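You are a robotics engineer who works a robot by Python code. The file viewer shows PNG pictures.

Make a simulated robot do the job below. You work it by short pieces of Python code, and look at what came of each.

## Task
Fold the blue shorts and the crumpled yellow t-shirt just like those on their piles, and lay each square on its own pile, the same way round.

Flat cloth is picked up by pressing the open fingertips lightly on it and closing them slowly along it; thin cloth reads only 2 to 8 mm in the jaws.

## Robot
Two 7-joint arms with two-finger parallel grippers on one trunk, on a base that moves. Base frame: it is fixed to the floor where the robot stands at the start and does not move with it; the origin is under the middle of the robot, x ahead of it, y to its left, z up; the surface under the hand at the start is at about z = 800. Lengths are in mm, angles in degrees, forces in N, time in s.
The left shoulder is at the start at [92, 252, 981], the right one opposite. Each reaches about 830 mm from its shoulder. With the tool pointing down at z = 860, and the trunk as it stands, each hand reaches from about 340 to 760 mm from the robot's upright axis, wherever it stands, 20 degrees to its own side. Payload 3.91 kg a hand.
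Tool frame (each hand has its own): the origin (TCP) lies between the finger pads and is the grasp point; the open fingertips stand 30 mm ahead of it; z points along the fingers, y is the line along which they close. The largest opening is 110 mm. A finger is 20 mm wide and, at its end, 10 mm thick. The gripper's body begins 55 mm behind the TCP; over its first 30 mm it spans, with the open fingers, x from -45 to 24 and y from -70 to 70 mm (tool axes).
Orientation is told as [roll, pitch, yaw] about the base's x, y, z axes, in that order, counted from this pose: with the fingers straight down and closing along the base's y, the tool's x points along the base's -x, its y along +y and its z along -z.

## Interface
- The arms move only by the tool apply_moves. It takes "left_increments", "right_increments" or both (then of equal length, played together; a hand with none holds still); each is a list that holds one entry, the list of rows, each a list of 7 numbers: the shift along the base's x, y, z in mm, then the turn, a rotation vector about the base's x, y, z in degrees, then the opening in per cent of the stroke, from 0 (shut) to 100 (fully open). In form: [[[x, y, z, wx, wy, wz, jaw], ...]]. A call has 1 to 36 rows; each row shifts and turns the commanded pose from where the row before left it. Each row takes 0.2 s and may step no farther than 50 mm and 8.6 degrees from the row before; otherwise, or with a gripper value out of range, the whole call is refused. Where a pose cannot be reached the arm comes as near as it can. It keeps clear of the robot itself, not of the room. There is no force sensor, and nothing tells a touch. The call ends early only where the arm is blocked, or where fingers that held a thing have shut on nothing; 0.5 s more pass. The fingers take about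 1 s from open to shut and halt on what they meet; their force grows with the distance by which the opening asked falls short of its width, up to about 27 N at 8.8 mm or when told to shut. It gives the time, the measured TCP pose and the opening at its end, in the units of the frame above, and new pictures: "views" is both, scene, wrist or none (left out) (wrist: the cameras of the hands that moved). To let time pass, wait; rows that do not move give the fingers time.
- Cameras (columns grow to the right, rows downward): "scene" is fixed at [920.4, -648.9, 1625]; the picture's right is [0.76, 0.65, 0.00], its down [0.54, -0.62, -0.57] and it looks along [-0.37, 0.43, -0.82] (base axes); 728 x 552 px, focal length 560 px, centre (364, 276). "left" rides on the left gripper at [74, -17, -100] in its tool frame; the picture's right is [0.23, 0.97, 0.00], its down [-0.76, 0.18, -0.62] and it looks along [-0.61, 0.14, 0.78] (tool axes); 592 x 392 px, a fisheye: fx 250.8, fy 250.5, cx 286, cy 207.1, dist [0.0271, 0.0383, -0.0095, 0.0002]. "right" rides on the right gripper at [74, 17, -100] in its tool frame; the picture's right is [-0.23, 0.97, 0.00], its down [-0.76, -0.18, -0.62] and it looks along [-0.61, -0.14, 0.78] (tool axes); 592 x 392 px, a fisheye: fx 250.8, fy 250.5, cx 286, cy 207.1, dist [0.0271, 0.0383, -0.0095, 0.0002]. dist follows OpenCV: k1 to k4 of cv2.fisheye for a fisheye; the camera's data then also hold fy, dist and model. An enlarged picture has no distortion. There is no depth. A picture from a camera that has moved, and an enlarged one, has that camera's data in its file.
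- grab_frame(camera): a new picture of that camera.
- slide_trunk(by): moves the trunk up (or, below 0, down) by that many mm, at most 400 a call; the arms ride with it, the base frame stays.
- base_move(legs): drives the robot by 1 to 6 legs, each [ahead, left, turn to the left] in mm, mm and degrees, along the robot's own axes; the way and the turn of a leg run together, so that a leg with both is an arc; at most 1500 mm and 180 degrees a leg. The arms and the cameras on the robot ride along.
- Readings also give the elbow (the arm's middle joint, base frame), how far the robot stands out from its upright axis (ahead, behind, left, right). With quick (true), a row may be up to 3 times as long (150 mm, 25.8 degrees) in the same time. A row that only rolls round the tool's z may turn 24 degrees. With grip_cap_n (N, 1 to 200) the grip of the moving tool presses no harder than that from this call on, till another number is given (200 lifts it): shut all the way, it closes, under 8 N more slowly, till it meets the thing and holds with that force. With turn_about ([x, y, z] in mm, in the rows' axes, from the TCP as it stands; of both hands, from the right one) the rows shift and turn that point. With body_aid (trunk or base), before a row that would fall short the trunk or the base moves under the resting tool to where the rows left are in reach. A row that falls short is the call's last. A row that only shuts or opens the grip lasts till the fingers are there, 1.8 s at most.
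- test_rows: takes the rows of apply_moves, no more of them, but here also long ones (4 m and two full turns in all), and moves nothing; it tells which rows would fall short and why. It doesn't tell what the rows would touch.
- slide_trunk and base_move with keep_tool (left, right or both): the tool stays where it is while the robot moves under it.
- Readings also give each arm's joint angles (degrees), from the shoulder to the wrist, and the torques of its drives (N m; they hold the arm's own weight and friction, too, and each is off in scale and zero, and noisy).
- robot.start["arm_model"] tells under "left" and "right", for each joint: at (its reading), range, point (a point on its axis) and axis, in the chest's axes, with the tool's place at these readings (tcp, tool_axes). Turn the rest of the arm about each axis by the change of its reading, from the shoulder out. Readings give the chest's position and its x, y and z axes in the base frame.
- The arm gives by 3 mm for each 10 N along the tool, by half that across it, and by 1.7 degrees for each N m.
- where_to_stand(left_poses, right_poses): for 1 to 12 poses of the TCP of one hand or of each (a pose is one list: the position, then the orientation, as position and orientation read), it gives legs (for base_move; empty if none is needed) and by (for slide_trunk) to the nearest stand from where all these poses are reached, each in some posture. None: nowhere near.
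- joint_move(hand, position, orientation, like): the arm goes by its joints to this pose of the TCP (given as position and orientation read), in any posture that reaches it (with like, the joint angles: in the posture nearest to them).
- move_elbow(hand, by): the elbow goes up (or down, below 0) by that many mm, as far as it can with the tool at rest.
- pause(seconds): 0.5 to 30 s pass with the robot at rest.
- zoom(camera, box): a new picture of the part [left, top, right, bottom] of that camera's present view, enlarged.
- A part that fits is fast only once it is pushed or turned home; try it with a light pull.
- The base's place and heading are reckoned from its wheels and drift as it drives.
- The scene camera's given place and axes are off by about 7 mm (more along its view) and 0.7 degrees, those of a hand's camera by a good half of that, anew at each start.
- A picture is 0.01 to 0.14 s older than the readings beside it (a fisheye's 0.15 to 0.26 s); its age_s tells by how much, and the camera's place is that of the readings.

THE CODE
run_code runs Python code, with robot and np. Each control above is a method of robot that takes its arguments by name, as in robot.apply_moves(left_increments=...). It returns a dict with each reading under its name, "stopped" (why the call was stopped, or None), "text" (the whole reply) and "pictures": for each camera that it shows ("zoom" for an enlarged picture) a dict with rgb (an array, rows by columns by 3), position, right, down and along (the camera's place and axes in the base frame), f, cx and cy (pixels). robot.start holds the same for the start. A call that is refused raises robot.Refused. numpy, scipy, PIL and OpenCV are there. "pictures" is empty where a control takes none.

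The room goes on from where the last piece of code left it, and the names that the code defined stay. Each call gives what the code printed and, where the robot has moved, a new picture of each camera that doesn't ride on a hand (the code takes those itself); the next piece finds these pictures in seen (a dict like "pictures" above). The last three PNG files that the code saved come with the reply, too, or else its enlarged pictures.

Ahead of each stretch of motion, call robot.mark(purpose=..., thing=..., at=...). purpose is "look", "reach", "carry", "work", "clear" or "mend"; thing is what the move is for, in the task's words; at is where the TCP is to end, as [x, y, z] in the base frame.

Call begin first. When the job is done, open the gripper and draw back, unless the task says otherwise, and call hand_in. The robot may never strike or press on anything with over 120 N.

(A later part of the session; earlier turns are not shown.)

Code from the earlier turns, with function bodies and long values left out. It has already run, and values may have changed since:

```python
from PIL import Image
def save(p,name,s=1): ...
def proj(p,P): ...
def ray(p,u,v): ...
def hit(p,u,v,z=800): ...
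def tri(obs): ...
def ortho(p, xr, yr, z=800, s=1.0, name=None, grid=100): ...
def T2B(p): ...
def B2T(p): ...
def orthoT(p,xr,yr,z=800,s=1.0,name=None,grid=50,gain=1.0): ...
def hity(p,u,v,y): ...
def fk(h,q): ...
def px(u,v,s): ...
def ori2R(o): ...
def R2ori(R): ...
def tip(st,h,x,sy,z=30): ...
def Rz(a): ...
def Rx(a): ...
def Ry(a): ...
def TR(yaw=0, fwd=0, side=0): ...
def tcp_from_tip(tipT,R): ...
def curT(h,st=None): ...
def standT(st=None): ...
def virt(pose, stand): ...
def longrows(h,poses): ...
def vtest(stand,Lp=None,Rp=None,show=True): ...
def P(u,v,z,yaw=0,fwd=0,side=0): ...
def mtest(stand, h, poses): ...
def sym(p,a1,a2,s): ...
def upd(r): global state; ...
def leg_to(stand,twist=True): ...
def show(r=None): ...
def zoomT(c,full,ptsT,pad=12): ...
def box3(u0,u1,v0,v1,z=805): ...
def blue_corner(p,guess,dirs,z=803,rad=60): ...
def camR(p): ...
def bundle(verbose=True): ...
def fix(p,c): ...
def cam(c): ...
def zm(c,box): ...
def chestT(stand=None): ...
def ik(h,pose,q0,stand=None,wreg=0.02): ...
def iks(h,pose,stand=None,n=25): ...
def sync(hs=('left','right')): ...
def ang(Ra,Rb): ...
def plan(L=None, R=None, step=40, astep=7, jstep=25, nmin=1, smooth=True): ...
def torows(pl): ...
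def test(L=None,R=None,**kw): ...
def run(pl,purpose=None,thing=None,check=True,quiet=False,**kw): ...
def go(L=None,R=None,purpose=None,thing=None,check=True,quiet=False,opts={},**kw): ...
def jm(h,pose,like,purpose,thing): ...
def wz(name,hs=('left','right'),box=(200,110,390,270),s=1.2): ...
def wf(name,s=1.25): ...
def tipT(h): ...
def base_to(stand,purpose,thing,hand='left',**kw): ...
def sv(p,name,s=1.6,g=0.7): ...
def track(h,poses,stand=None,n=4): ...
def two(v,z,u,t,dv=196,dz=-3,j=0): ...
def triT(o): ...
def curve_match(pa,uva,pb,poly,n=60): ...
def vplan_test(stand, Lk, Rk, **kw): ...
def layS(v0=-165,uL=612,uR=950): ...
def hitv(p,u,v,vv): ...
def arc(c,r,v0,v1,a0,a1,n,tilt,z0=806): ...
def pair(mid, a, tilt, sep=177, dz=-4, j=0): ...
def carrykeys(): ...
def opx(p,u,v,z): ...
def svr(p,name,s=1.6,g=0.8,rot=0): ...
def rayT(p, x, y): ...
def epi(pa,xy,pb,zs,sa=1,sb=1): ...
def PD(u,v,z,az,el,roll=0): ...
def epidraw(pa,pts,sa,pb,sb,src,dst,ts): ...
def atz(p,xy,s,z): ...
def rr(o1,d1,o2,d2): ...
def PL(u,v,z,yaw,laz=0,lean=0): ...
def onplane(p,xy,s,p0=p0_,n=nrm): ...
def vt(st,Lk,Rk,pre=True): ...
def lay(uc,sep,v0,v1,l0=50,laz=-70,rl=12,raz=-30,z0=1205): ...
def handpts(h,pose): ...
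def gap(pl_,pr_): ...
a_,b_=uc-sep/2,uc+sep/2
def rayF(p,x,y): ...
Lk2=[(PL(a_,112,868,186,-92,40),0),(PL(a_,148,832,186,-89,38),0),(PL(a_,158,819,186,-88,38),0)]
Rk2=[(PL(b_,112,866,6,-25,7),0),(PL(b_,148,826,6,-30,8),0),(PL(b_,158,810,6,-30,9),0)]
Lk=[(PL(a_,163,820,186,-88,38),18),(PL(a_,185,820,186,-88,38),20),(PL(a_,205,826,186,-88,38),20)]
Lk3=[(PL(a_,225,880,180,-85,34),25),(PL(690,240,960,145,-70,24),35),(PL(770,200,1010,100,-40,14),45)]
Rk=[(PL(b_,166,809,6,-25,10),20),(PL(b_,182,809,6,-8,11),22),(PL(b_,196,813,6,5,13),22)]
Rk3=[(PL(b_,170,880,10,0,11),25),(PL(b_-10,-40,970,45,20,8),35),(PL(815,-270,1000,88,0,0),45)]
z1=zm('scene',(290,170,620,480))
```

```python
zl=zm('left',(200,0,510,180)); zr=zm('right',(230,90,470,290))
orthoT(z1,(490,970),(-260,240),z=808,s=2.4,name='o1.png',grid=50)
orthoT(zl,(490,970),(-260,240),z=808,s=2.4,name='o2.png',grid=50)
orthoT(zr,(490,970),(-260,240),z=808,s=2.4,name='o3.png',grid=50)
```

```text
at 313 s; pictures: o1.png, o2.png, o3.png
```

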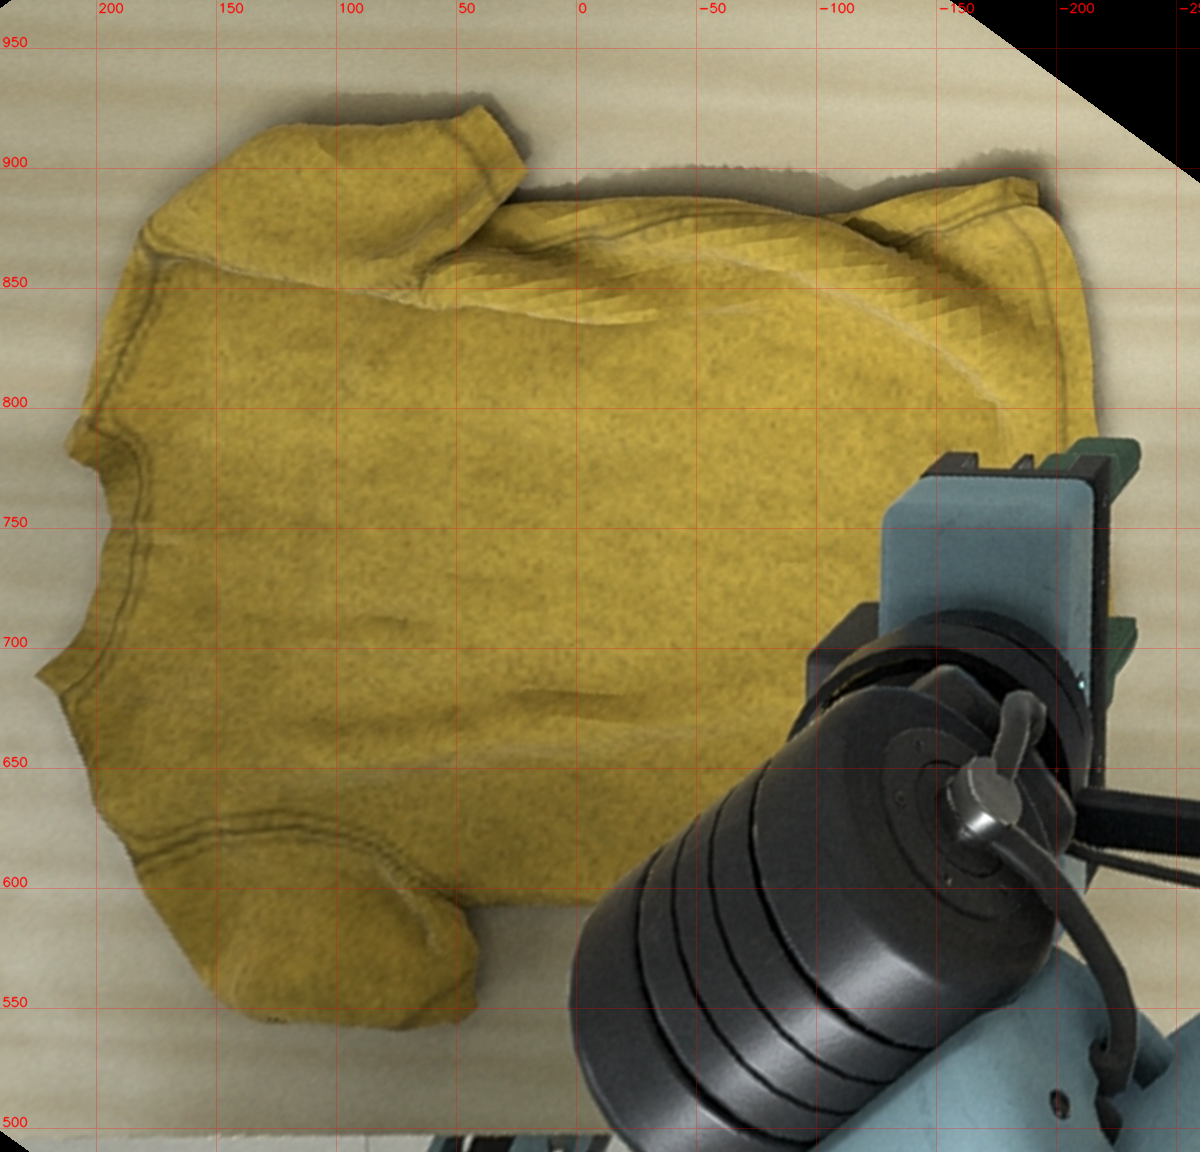

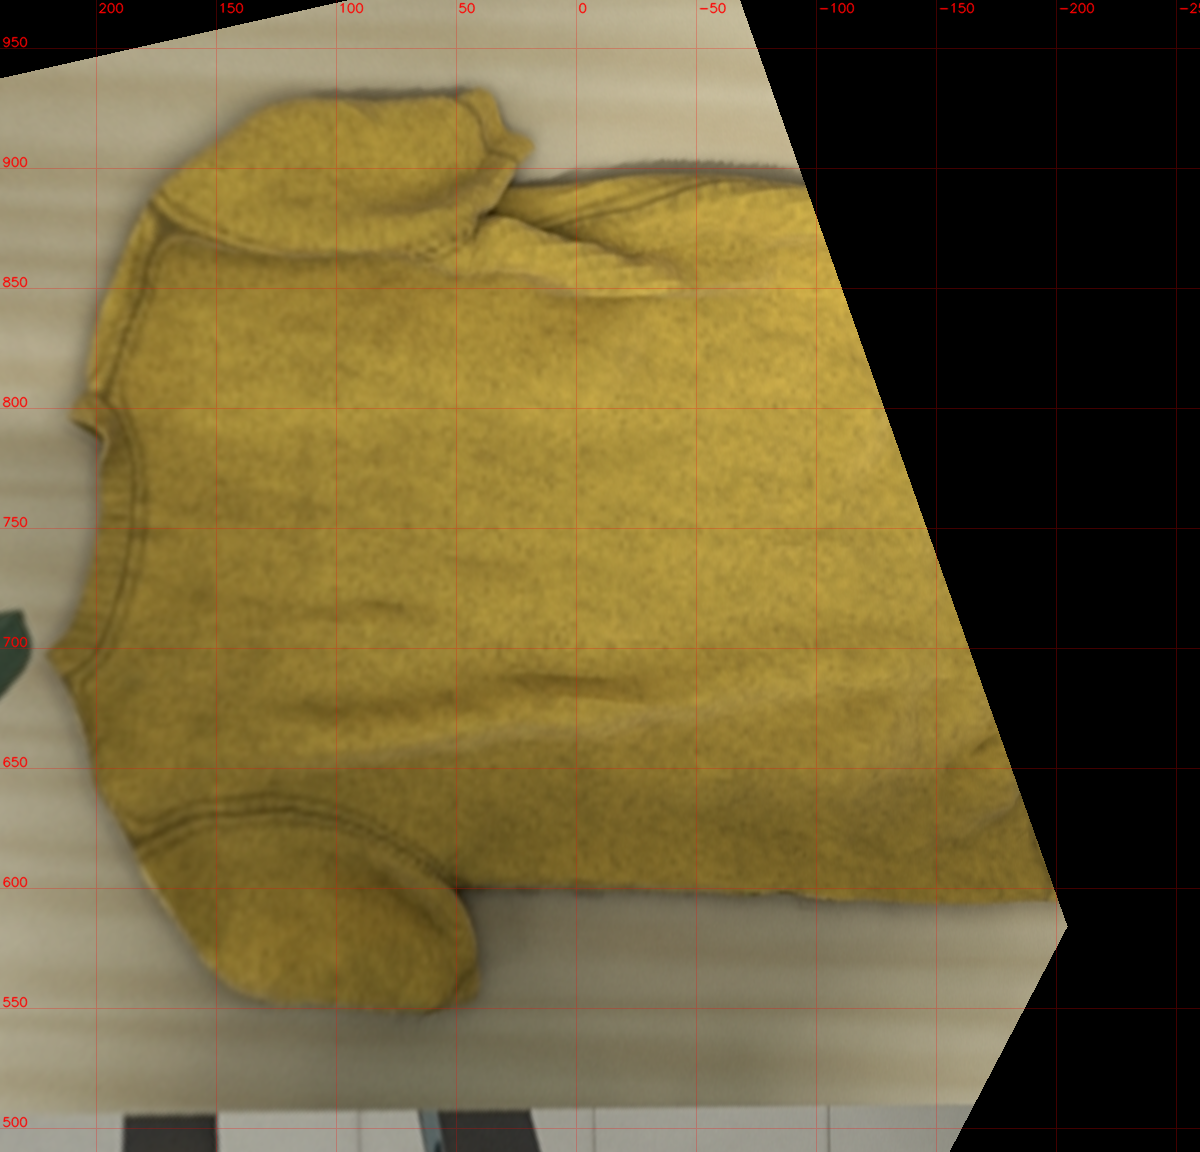

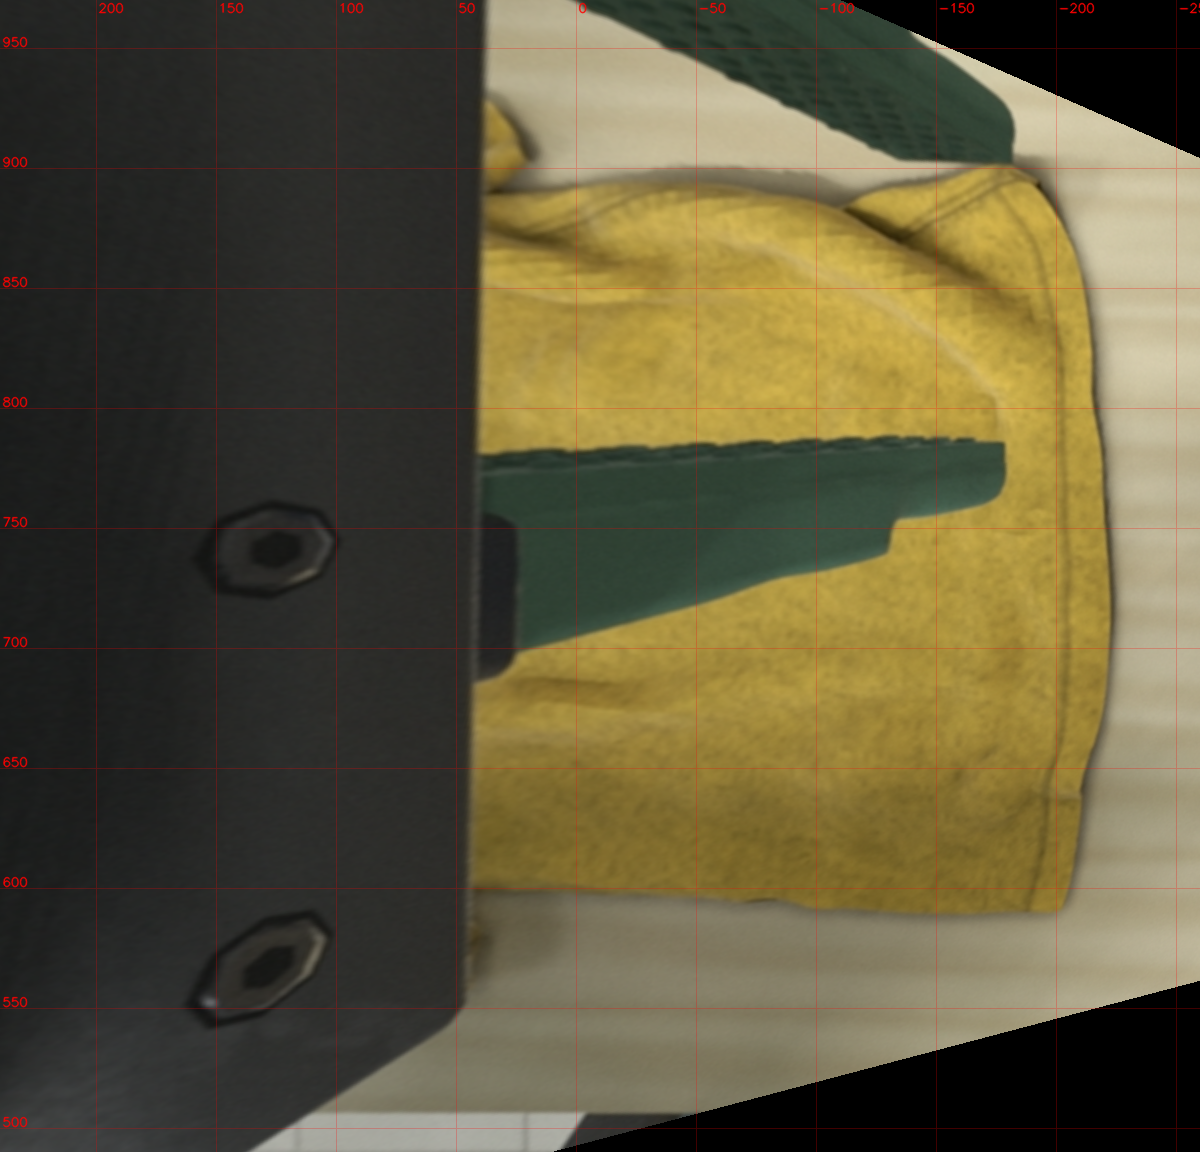

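```python
zl0,zr0,zs0=zl,zr,z1
go(L=[(PL(850,160,965,93,-45,9),44),(PL(912,120,885,90,-70,5),42)],R=[(PL(860,-215,945,90,0,0),42),(PL(886,-168,880,90,0,0),38)],step=36,purpose='reach',thing='yellow t-shirt (far sleeve and far hem corner)')
zl=zm('left',(170,20,410,260)); zr=zm('right',(170,40,410,280))
sv(zl,'zl.png',1.7,0.9); sv(zr,'zr.png',1.7,0.9)
z1=zm('scene',(480,280,620,410)); sv(z1,'z1.png',1.6,1.0)
```

```text
314.6 left tip [912.3 119.4 884.9] err [ 0.5 -0.5 -0.1] 0.3 w 42.8 q [116.0, 8.9, -109.3, 60.1, -75.9, 70.5, -41.0] tq [21.1, 1.04, 7.28, -1.6]
314.6 right tip [ 887.7 -168.7  879.4] err [ 1.9 -0.6 -0.6] 0.4 w 39.4 q [116.9, 33.5, -109.0, 76.7, 97.1, -74.6, -48.7] tq [13.17, 0.59, 7.46, -1.26]
at 315 s; pictures: scene, zl.png, zr.png, z1.png
```

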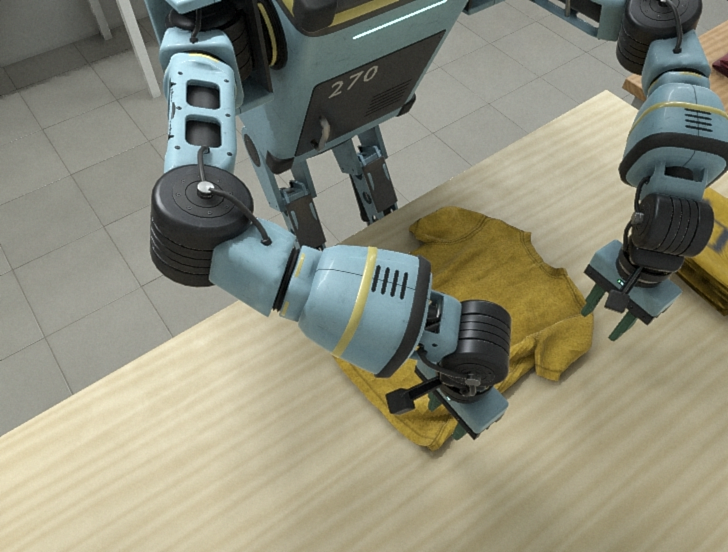

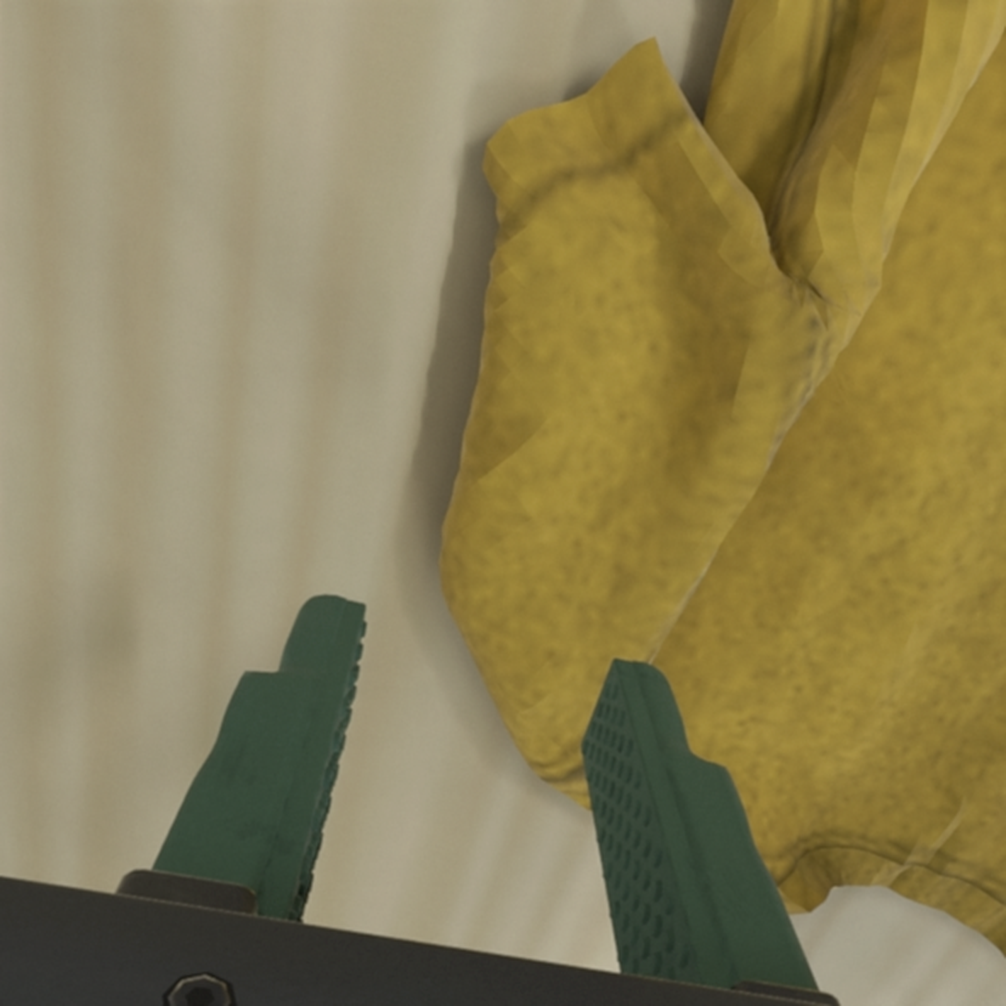

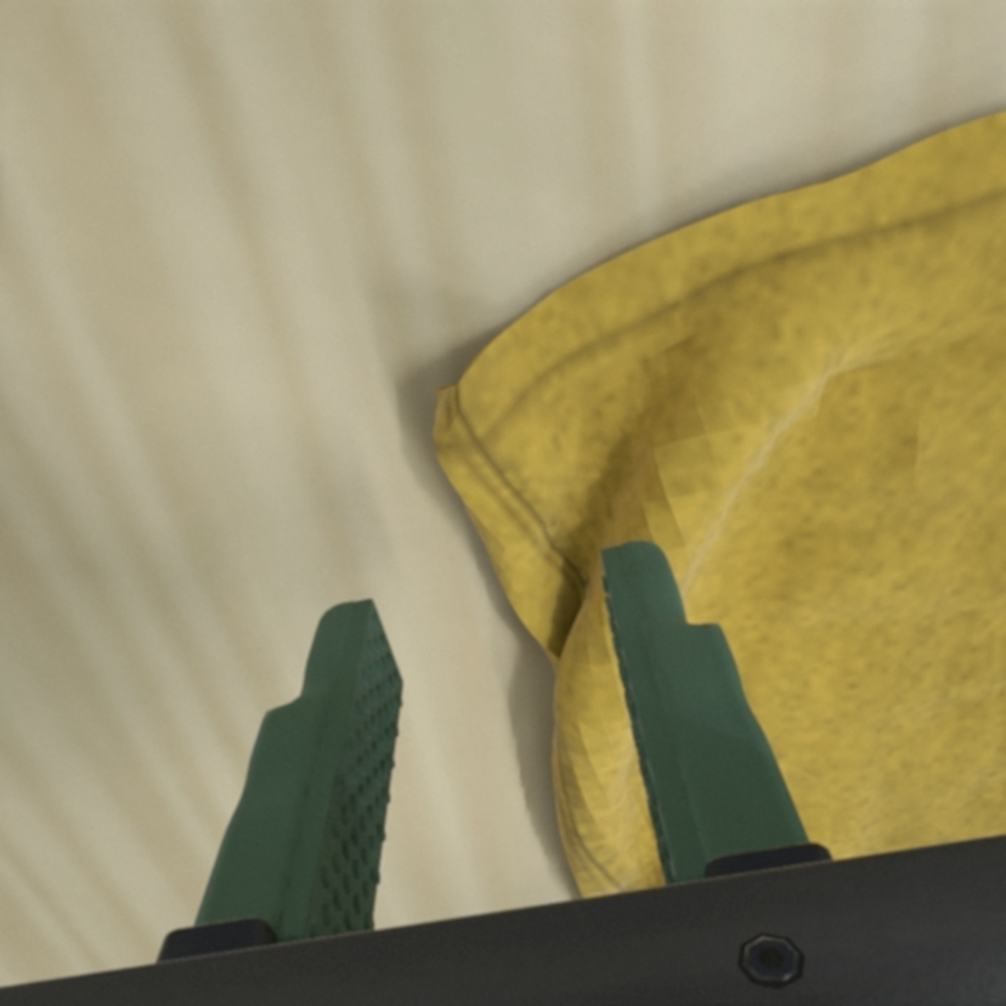

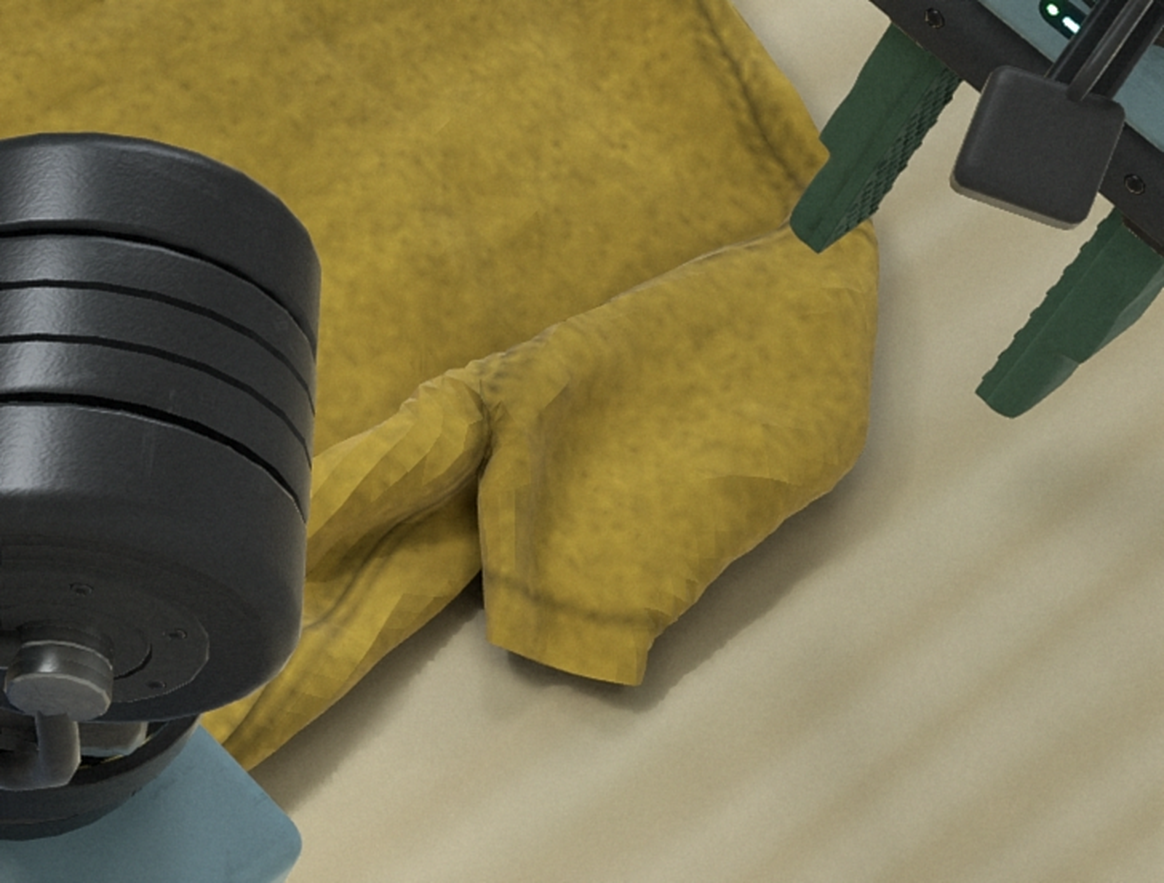

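```python
def tri_o(pa,ua,va,za,pb,xy,s):
    # feature seen at (ua,va) in an ortho of pa made at height za, and at pixel xy of pb
    uv=proj(pa,T2B(np.array([[ua,va,za]],float)))[0]; return triT([(pa,uv[0],uv[1]),(pb,*px(*xy,s))])
print('cuff corner',tri_o(zl0,909,18,808,zl,(655,40),1.7)); print('cuff2',tri_o(zl0,932,39,808,zl,(487,145),1.7)); print('pit',tri_o(zl0,881,36,808,zl,(770,255),1.7)); print('shoulder',tri_o(zl0,889,176,808,zl,(545,778),1.7))
print('hem seam end',tri_o(zr0,896,-190,808,zr,(457,385),1.7),'seam',tri_o(zr0,870,-136,808,zr,(583,583),1.7))
i1=orthoT(zl,(820,960),(0,200),z=818,s=4,grid=20); i2=orthoT(zr,(820,960),(-230,-90),z=815,s=4,grid=20)
Image.fromarray(np.hstack([i1,i2])).save('o1.png')
```

```text
cuff corner (array([906.1,  19.1, 814.5]), array([1.5, 1.5]))
cuff2 (array([932.4,  38.9, 807.4]), array([0.1, 0.1]))
pit (array([874.7,  43.9, 829.2]), array([0.6, 0.6]))
shoulder (array([883.7, 174.1, 820.8]), array([1.5, 1.5]))
hem seam end (array([ 890.8, -195. ,  821.1]), array([1.7, 1.7])) seam (array([ 870.9, -130.4,  802.2]), array([1.6, 1.6]))
at 315 s; pictures: o1.png
```

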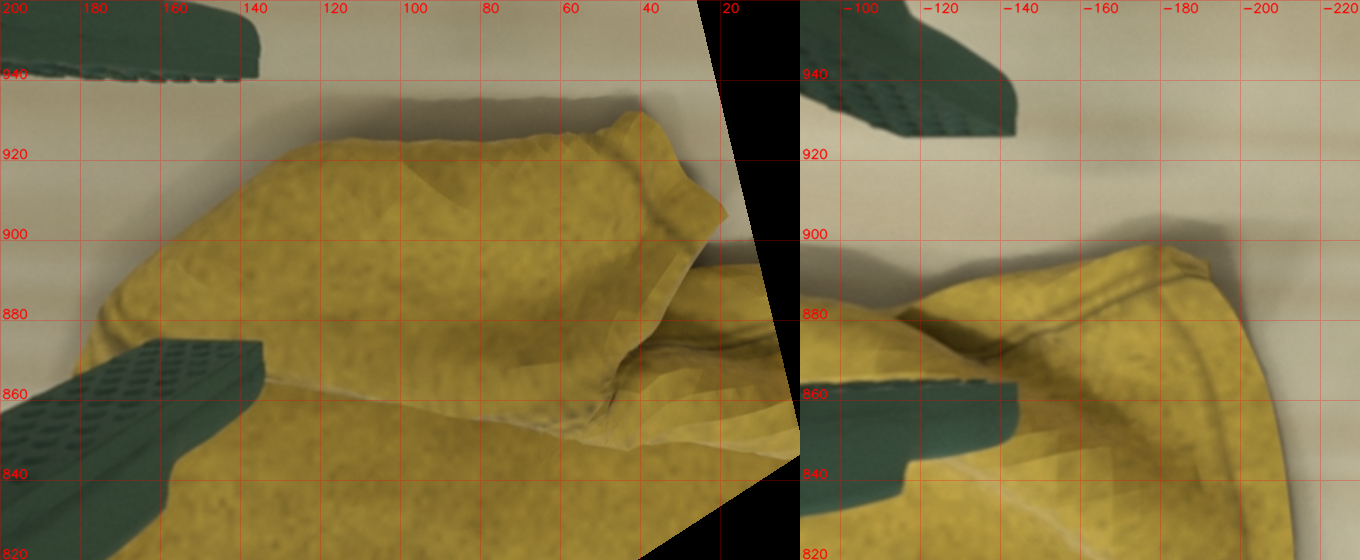

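```python
def both(Lk,Rk,**kw): return go(L=Lk,R=Rk,**kw)
go(L=[(PL(917,113,840,90,-70,2),36),(PL(917,112,807.5,90,-90,1),36)],R=[(PL(887,-173,836,90,180,2),34),(PL(887,-174,801.5,90,180,3),34)],step=20,purpose='reach',thing='yellow t-shirt (far sleeve and far hem corner)')
zl=zm('left',(190,60,390,260)); zr=zm('right',(190,60,390,260))
def two(name,a,b,s=1.2,g=0.85):
    ims=[np.array(Image.fromarray(x['rgb']).resize((int(592*s),)*2,Image.LANCZOS)) for x in (a,b)]
    Image.fromarray((255*(np.hstack(ims)/255.)**g).astype(np.uint8)).save(name)
two('p1.png',zl,zr)
```

```text
316.1 left tip [917.6 111.5 807.9] err [ 0.7 -0.4  0.4] 0.3 w 36.4 q [107.3, 0.3, -111.4, 44.5, -77.7, 70.0, -46.4] tq [19.37, -0.75, 5.73, -1.88]
316.1 right tip [ 887.7 -174.4  801. ] err [ 0.5 -0.4 -0.5] 0.4 w 35.7 q [109.0, 30.1, -110.6, 68.2, 96.8, -69.5, -53.1] tq [13.52, 0.2, 6.64, -1.31]
at 316 s; pictures: scene, p1.png
```

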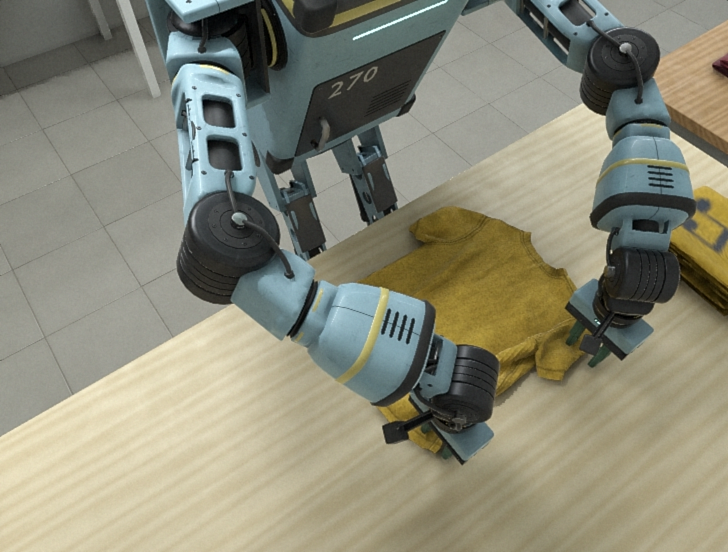

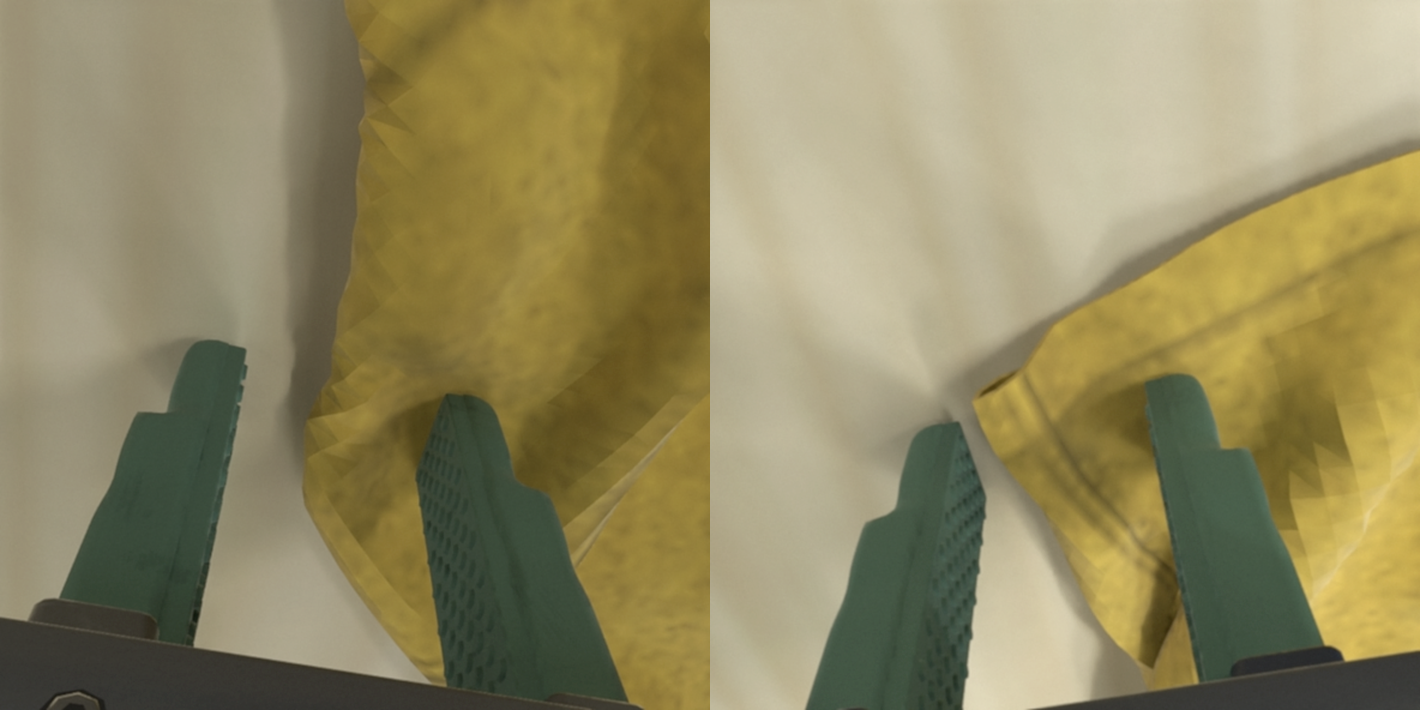

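```python
Lk=[(PL(917,112,806,90,-90,1),36),(PL(905,112,806,90,-90,1),12)]
Rk=[(PL(887,-174,799.5,90,180,3),34),(PL(876,-174,800.3,90,180,2),12)]
go(L=Lk,R=Rk,step=3,jstep=5,smooth=False,purpose='work',thing='yellow t-shirt (pinch the far side)',quiet=True)
go(L=[(PL(902,112,806.5,90,-90,1),0)],R=[(PL(873,-174,801,90,180,2),0)],smooth=False)
two('p1.png',zm('left',(190,60,390,260)),zm('right',(190,60,390,260)))
```

```text
318.6 left tip [902.9 111.9 807.8] err [0.9 0.  1.3] 0.3 w 3.4 q [109.3, 2.7, -114.2, 52.0, -76.8, 67.5, -42.1] tq [18.66, -0.52, 6.05, -1.76]
318.6 right tip [ 873.9 -175.2  800.8] err [ 0.9 -1.1 -0.2] 0.2 w 2.7 q [110.3, 32.2, -112.5, 73.6, 95.9, -67.8, -49.9] tq [12.73, 1.19, 6.59, -0.96]
at 319 s; pictures: scene, p1.png
```

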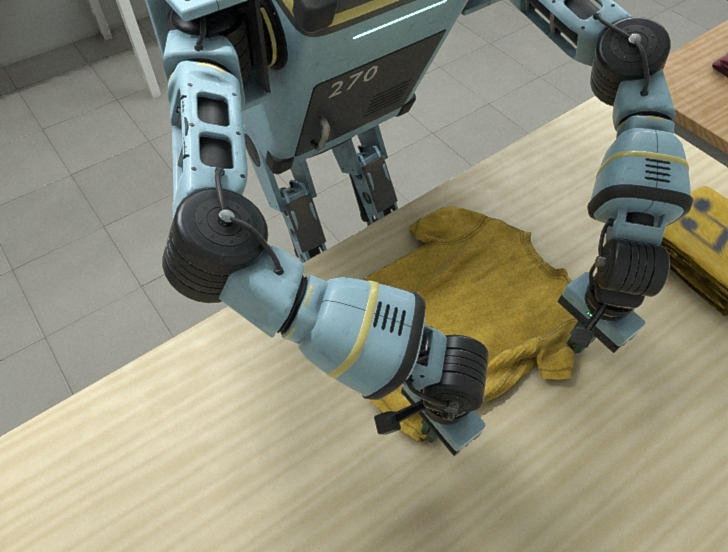

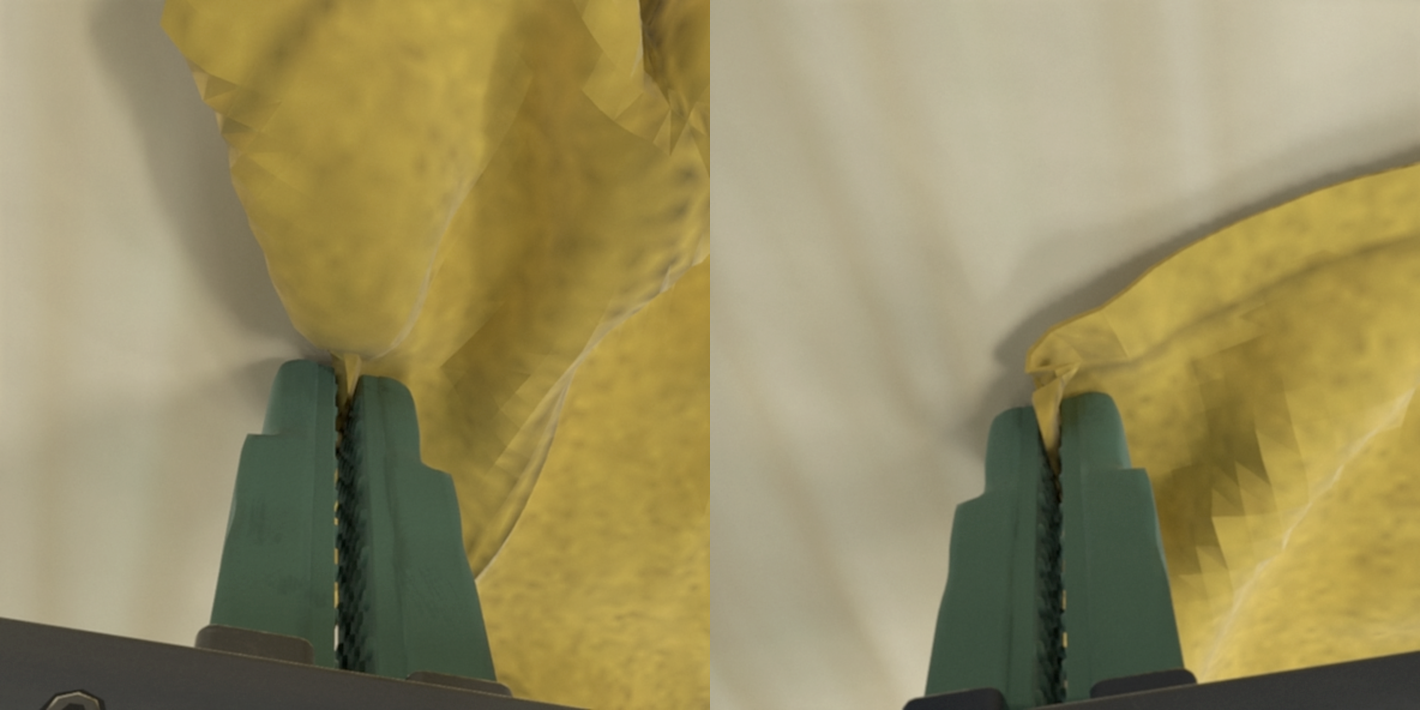

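```python
Lk=[(PL(897,113,826,90,0,4),0),(PL(880,114,846,90,0,11),0),(PL(850,115,857,90,0,20),0)]
Rk=[(PL(871,-174,815,90,0,3),0),(PL(861,-175,829,90,0,11),0),(PL(843,-176,837,90,0,20),0)]
go(L=Lk,R=Rk,step=14,astep=4,purpose='work',thing='yellow t-shirt (fold the far side in)')
wf('w1.png')
z1=zm('scene',(370,250,630,470)); sv(z1,'z1.png',1.6,1.0)
```

```text
320.7 left tip [850.8 114.3 856.6] err [ 0.8 -0.8 -0.4] 0.2 w 3.1 q [125.0, 11.5, -123.8, 94.1, -102.7, 55.9, -0.5] tq [18.16, 1.52, 8.17, -2.19]
320.7 right tip [ 844.6 -176.6  836.9] err [ 1.7 -0.5 -0.1] 0.3 w 2.7 q [117.9, 45.8, -118.2, 105.9, 65.4, -56.8, -19.8] tq [11.39, 0.0, 7.73, -0.47]
at 321 s; pictures: scene, w1.png, z1.png
```

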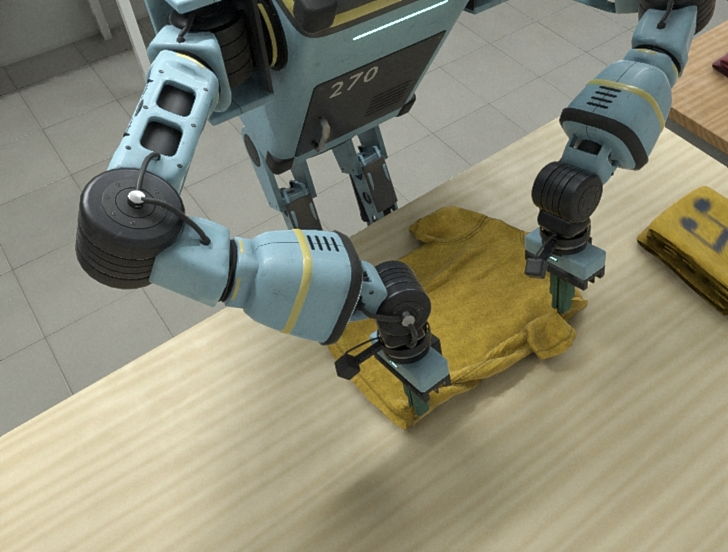

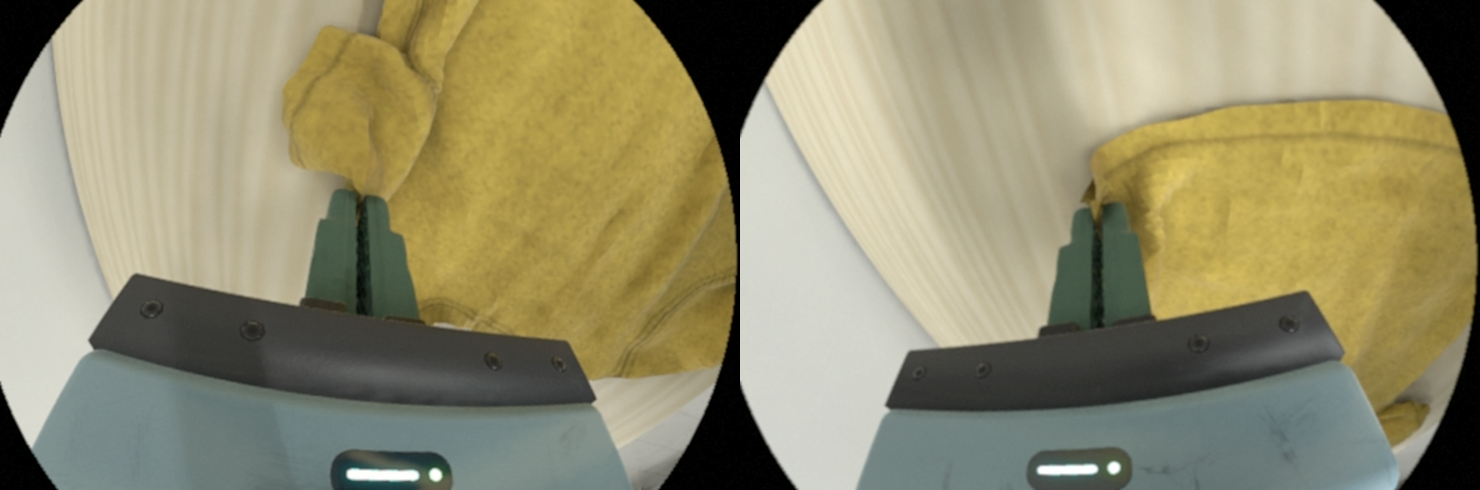

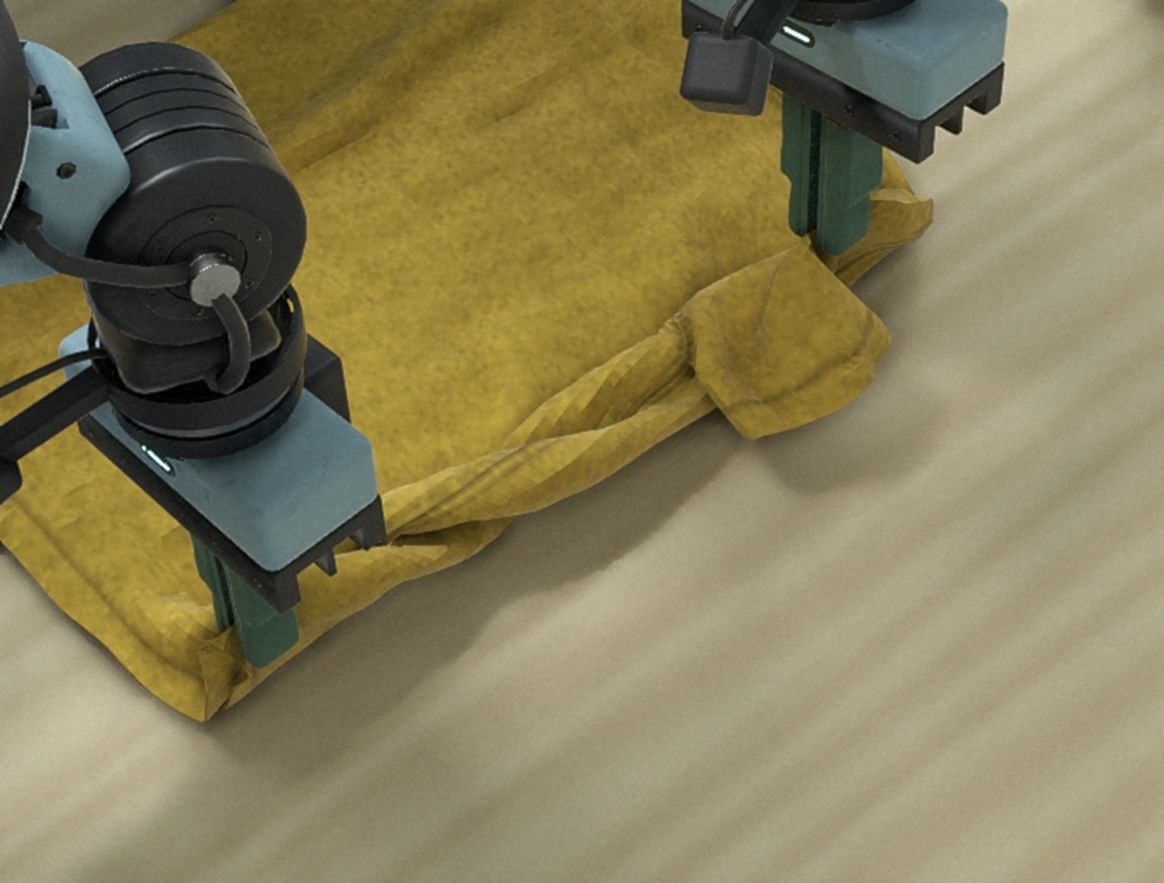

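```python
zl=zm('left',(200,0,400,190)); sv(zl,'zl.png',1.6,0.9)
z2=zm('scene',(500,280,610,380)); sv(z2,'z2.png',1.6,1.0)
z3=zm('scene',(385,350,505,445)); sv(z3,'z3.png',1.6,1.0)
```

```text
at 321 s; pictures: zl.png, z2.png, z3.png
```

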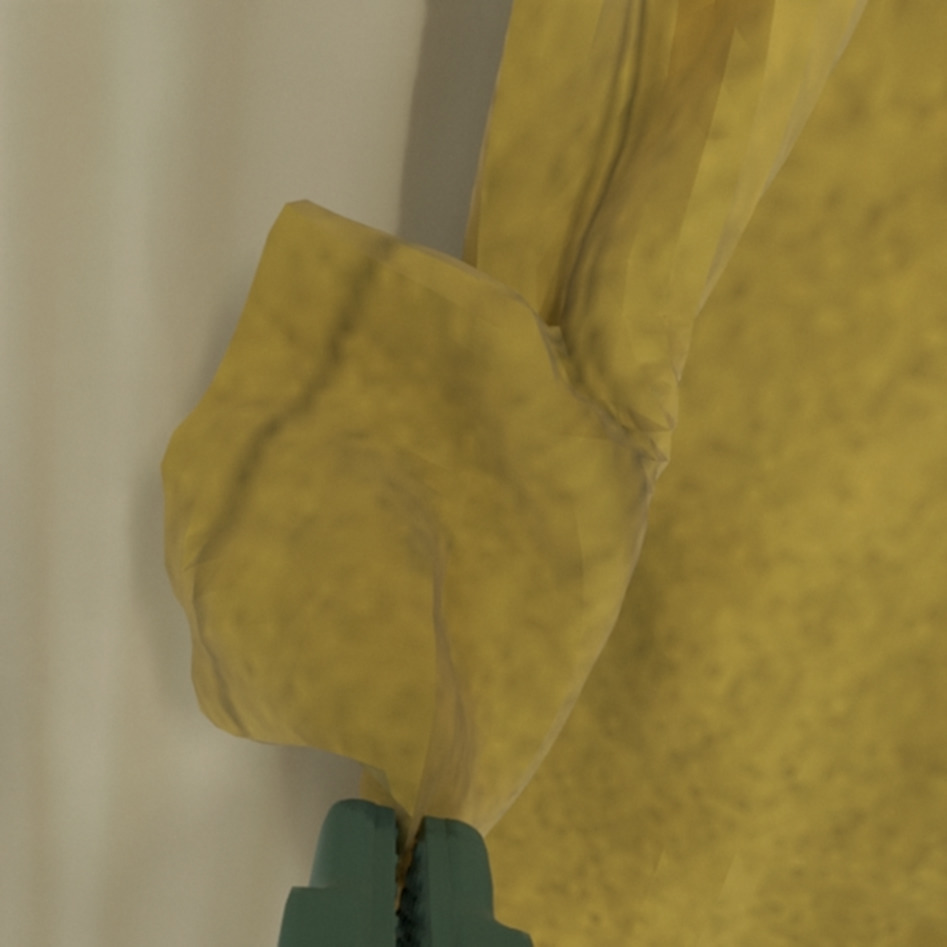

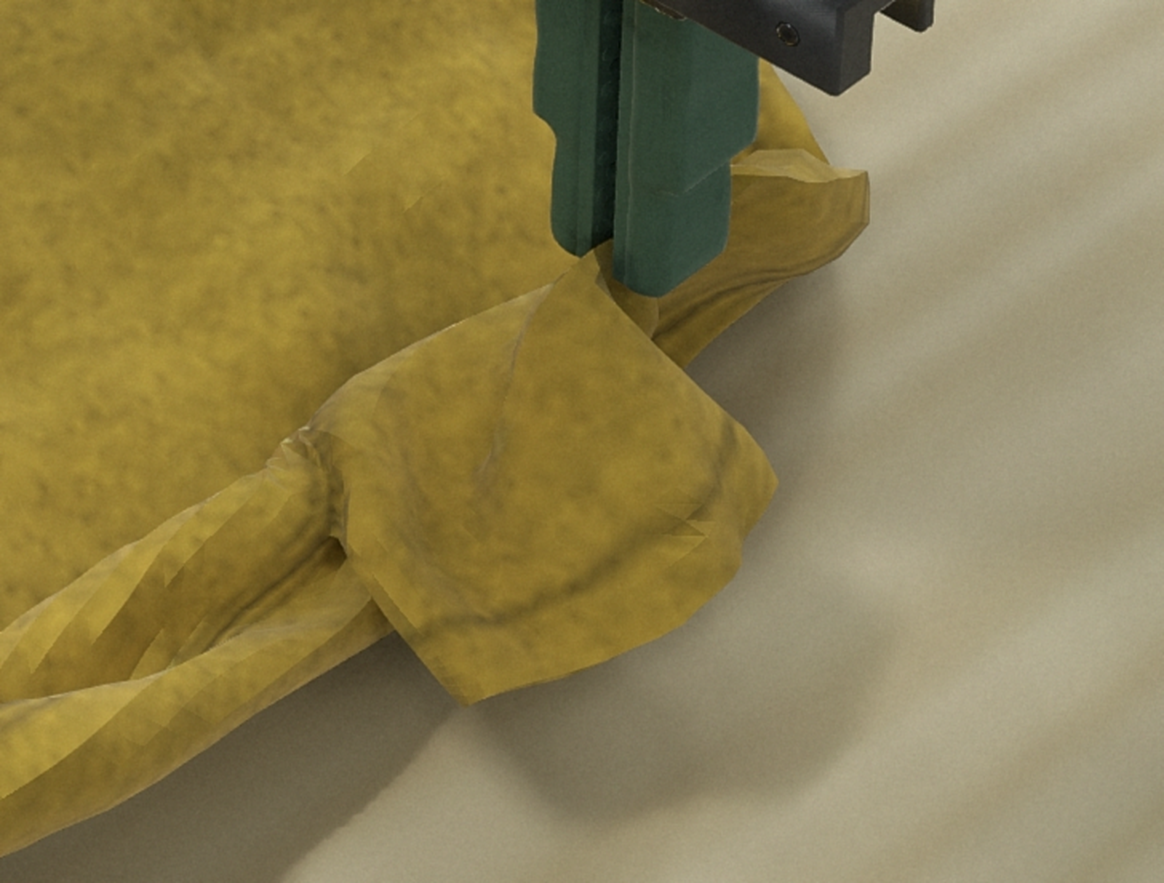

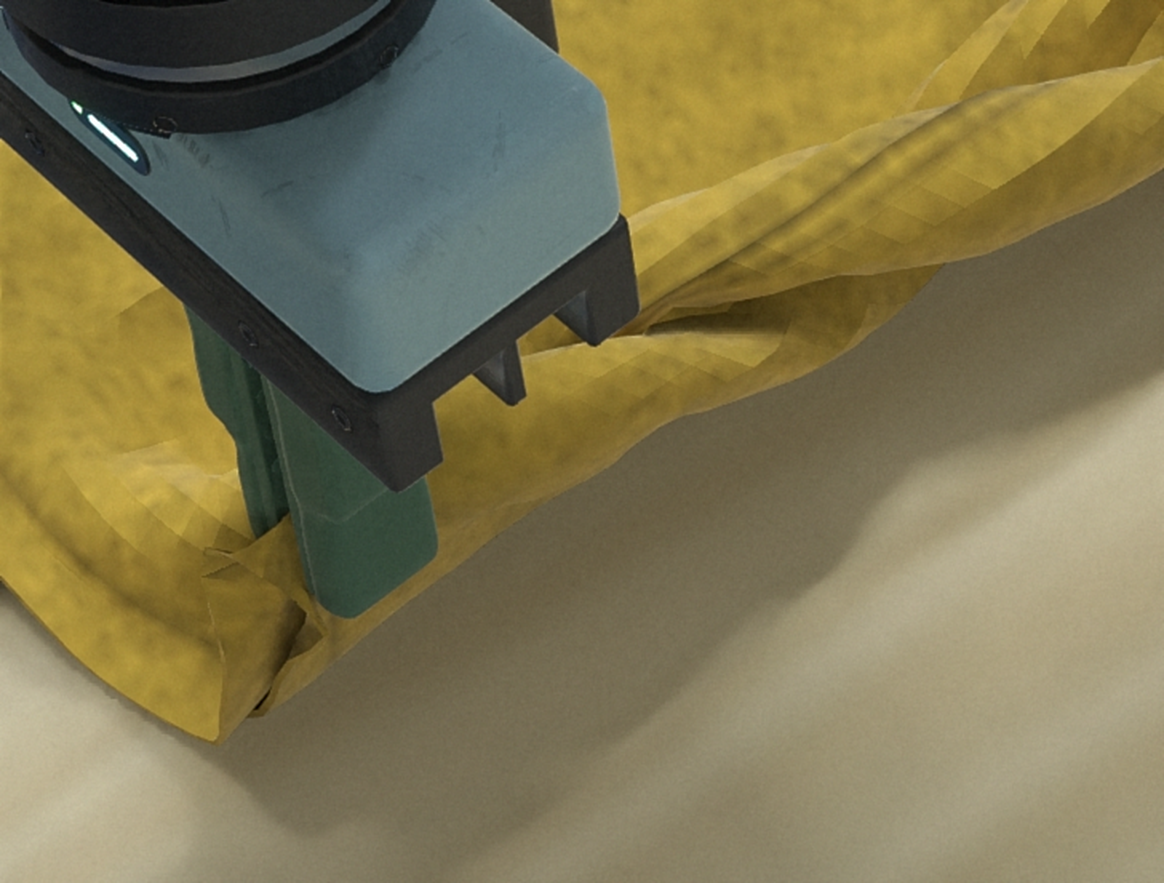

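```python
Lk=[(PL(885,114,842,90,0,18),0),(PL(906,113,816,90,0,14),0),(PL(908,113,816,90,0,14),22),(PL(915,105,850,85,-15,14),32),(PL(932,75,872,75,-25,16),36)]
if test(L=Lk,step=16,jstep=12):
    go(L=Lk,step=16,jstep=12,purpose='mend',thing='yellow t-shirt (spread the far sleeve, to take it by the cuff)')
    zl=zm('left',(170,20,410,260)); sv(zl,'zl.png',1.6,0.9)
    z2=zm('scene',(490,280,630,410)); sv(z2,'z2.png',1.6,1.0)
    orthoT(zl,(820,990),(-10,200),z=812,s=4,grid=20,name='o1.png')
```

```text
13 rows: every row is in reach
323.9 left tip [932.3  74.6 871.9] err [ 0.3 -0.3 -0.1] 0.2 w 35.4 q [116.9, 5.5, -113.7, 64.6, -85.9, 57.3, -44.3] tq [20.65, 1.13, 7.66, -1.85]
at 324 s; pictures: scene, zl.png, z2.png, o1.png
```

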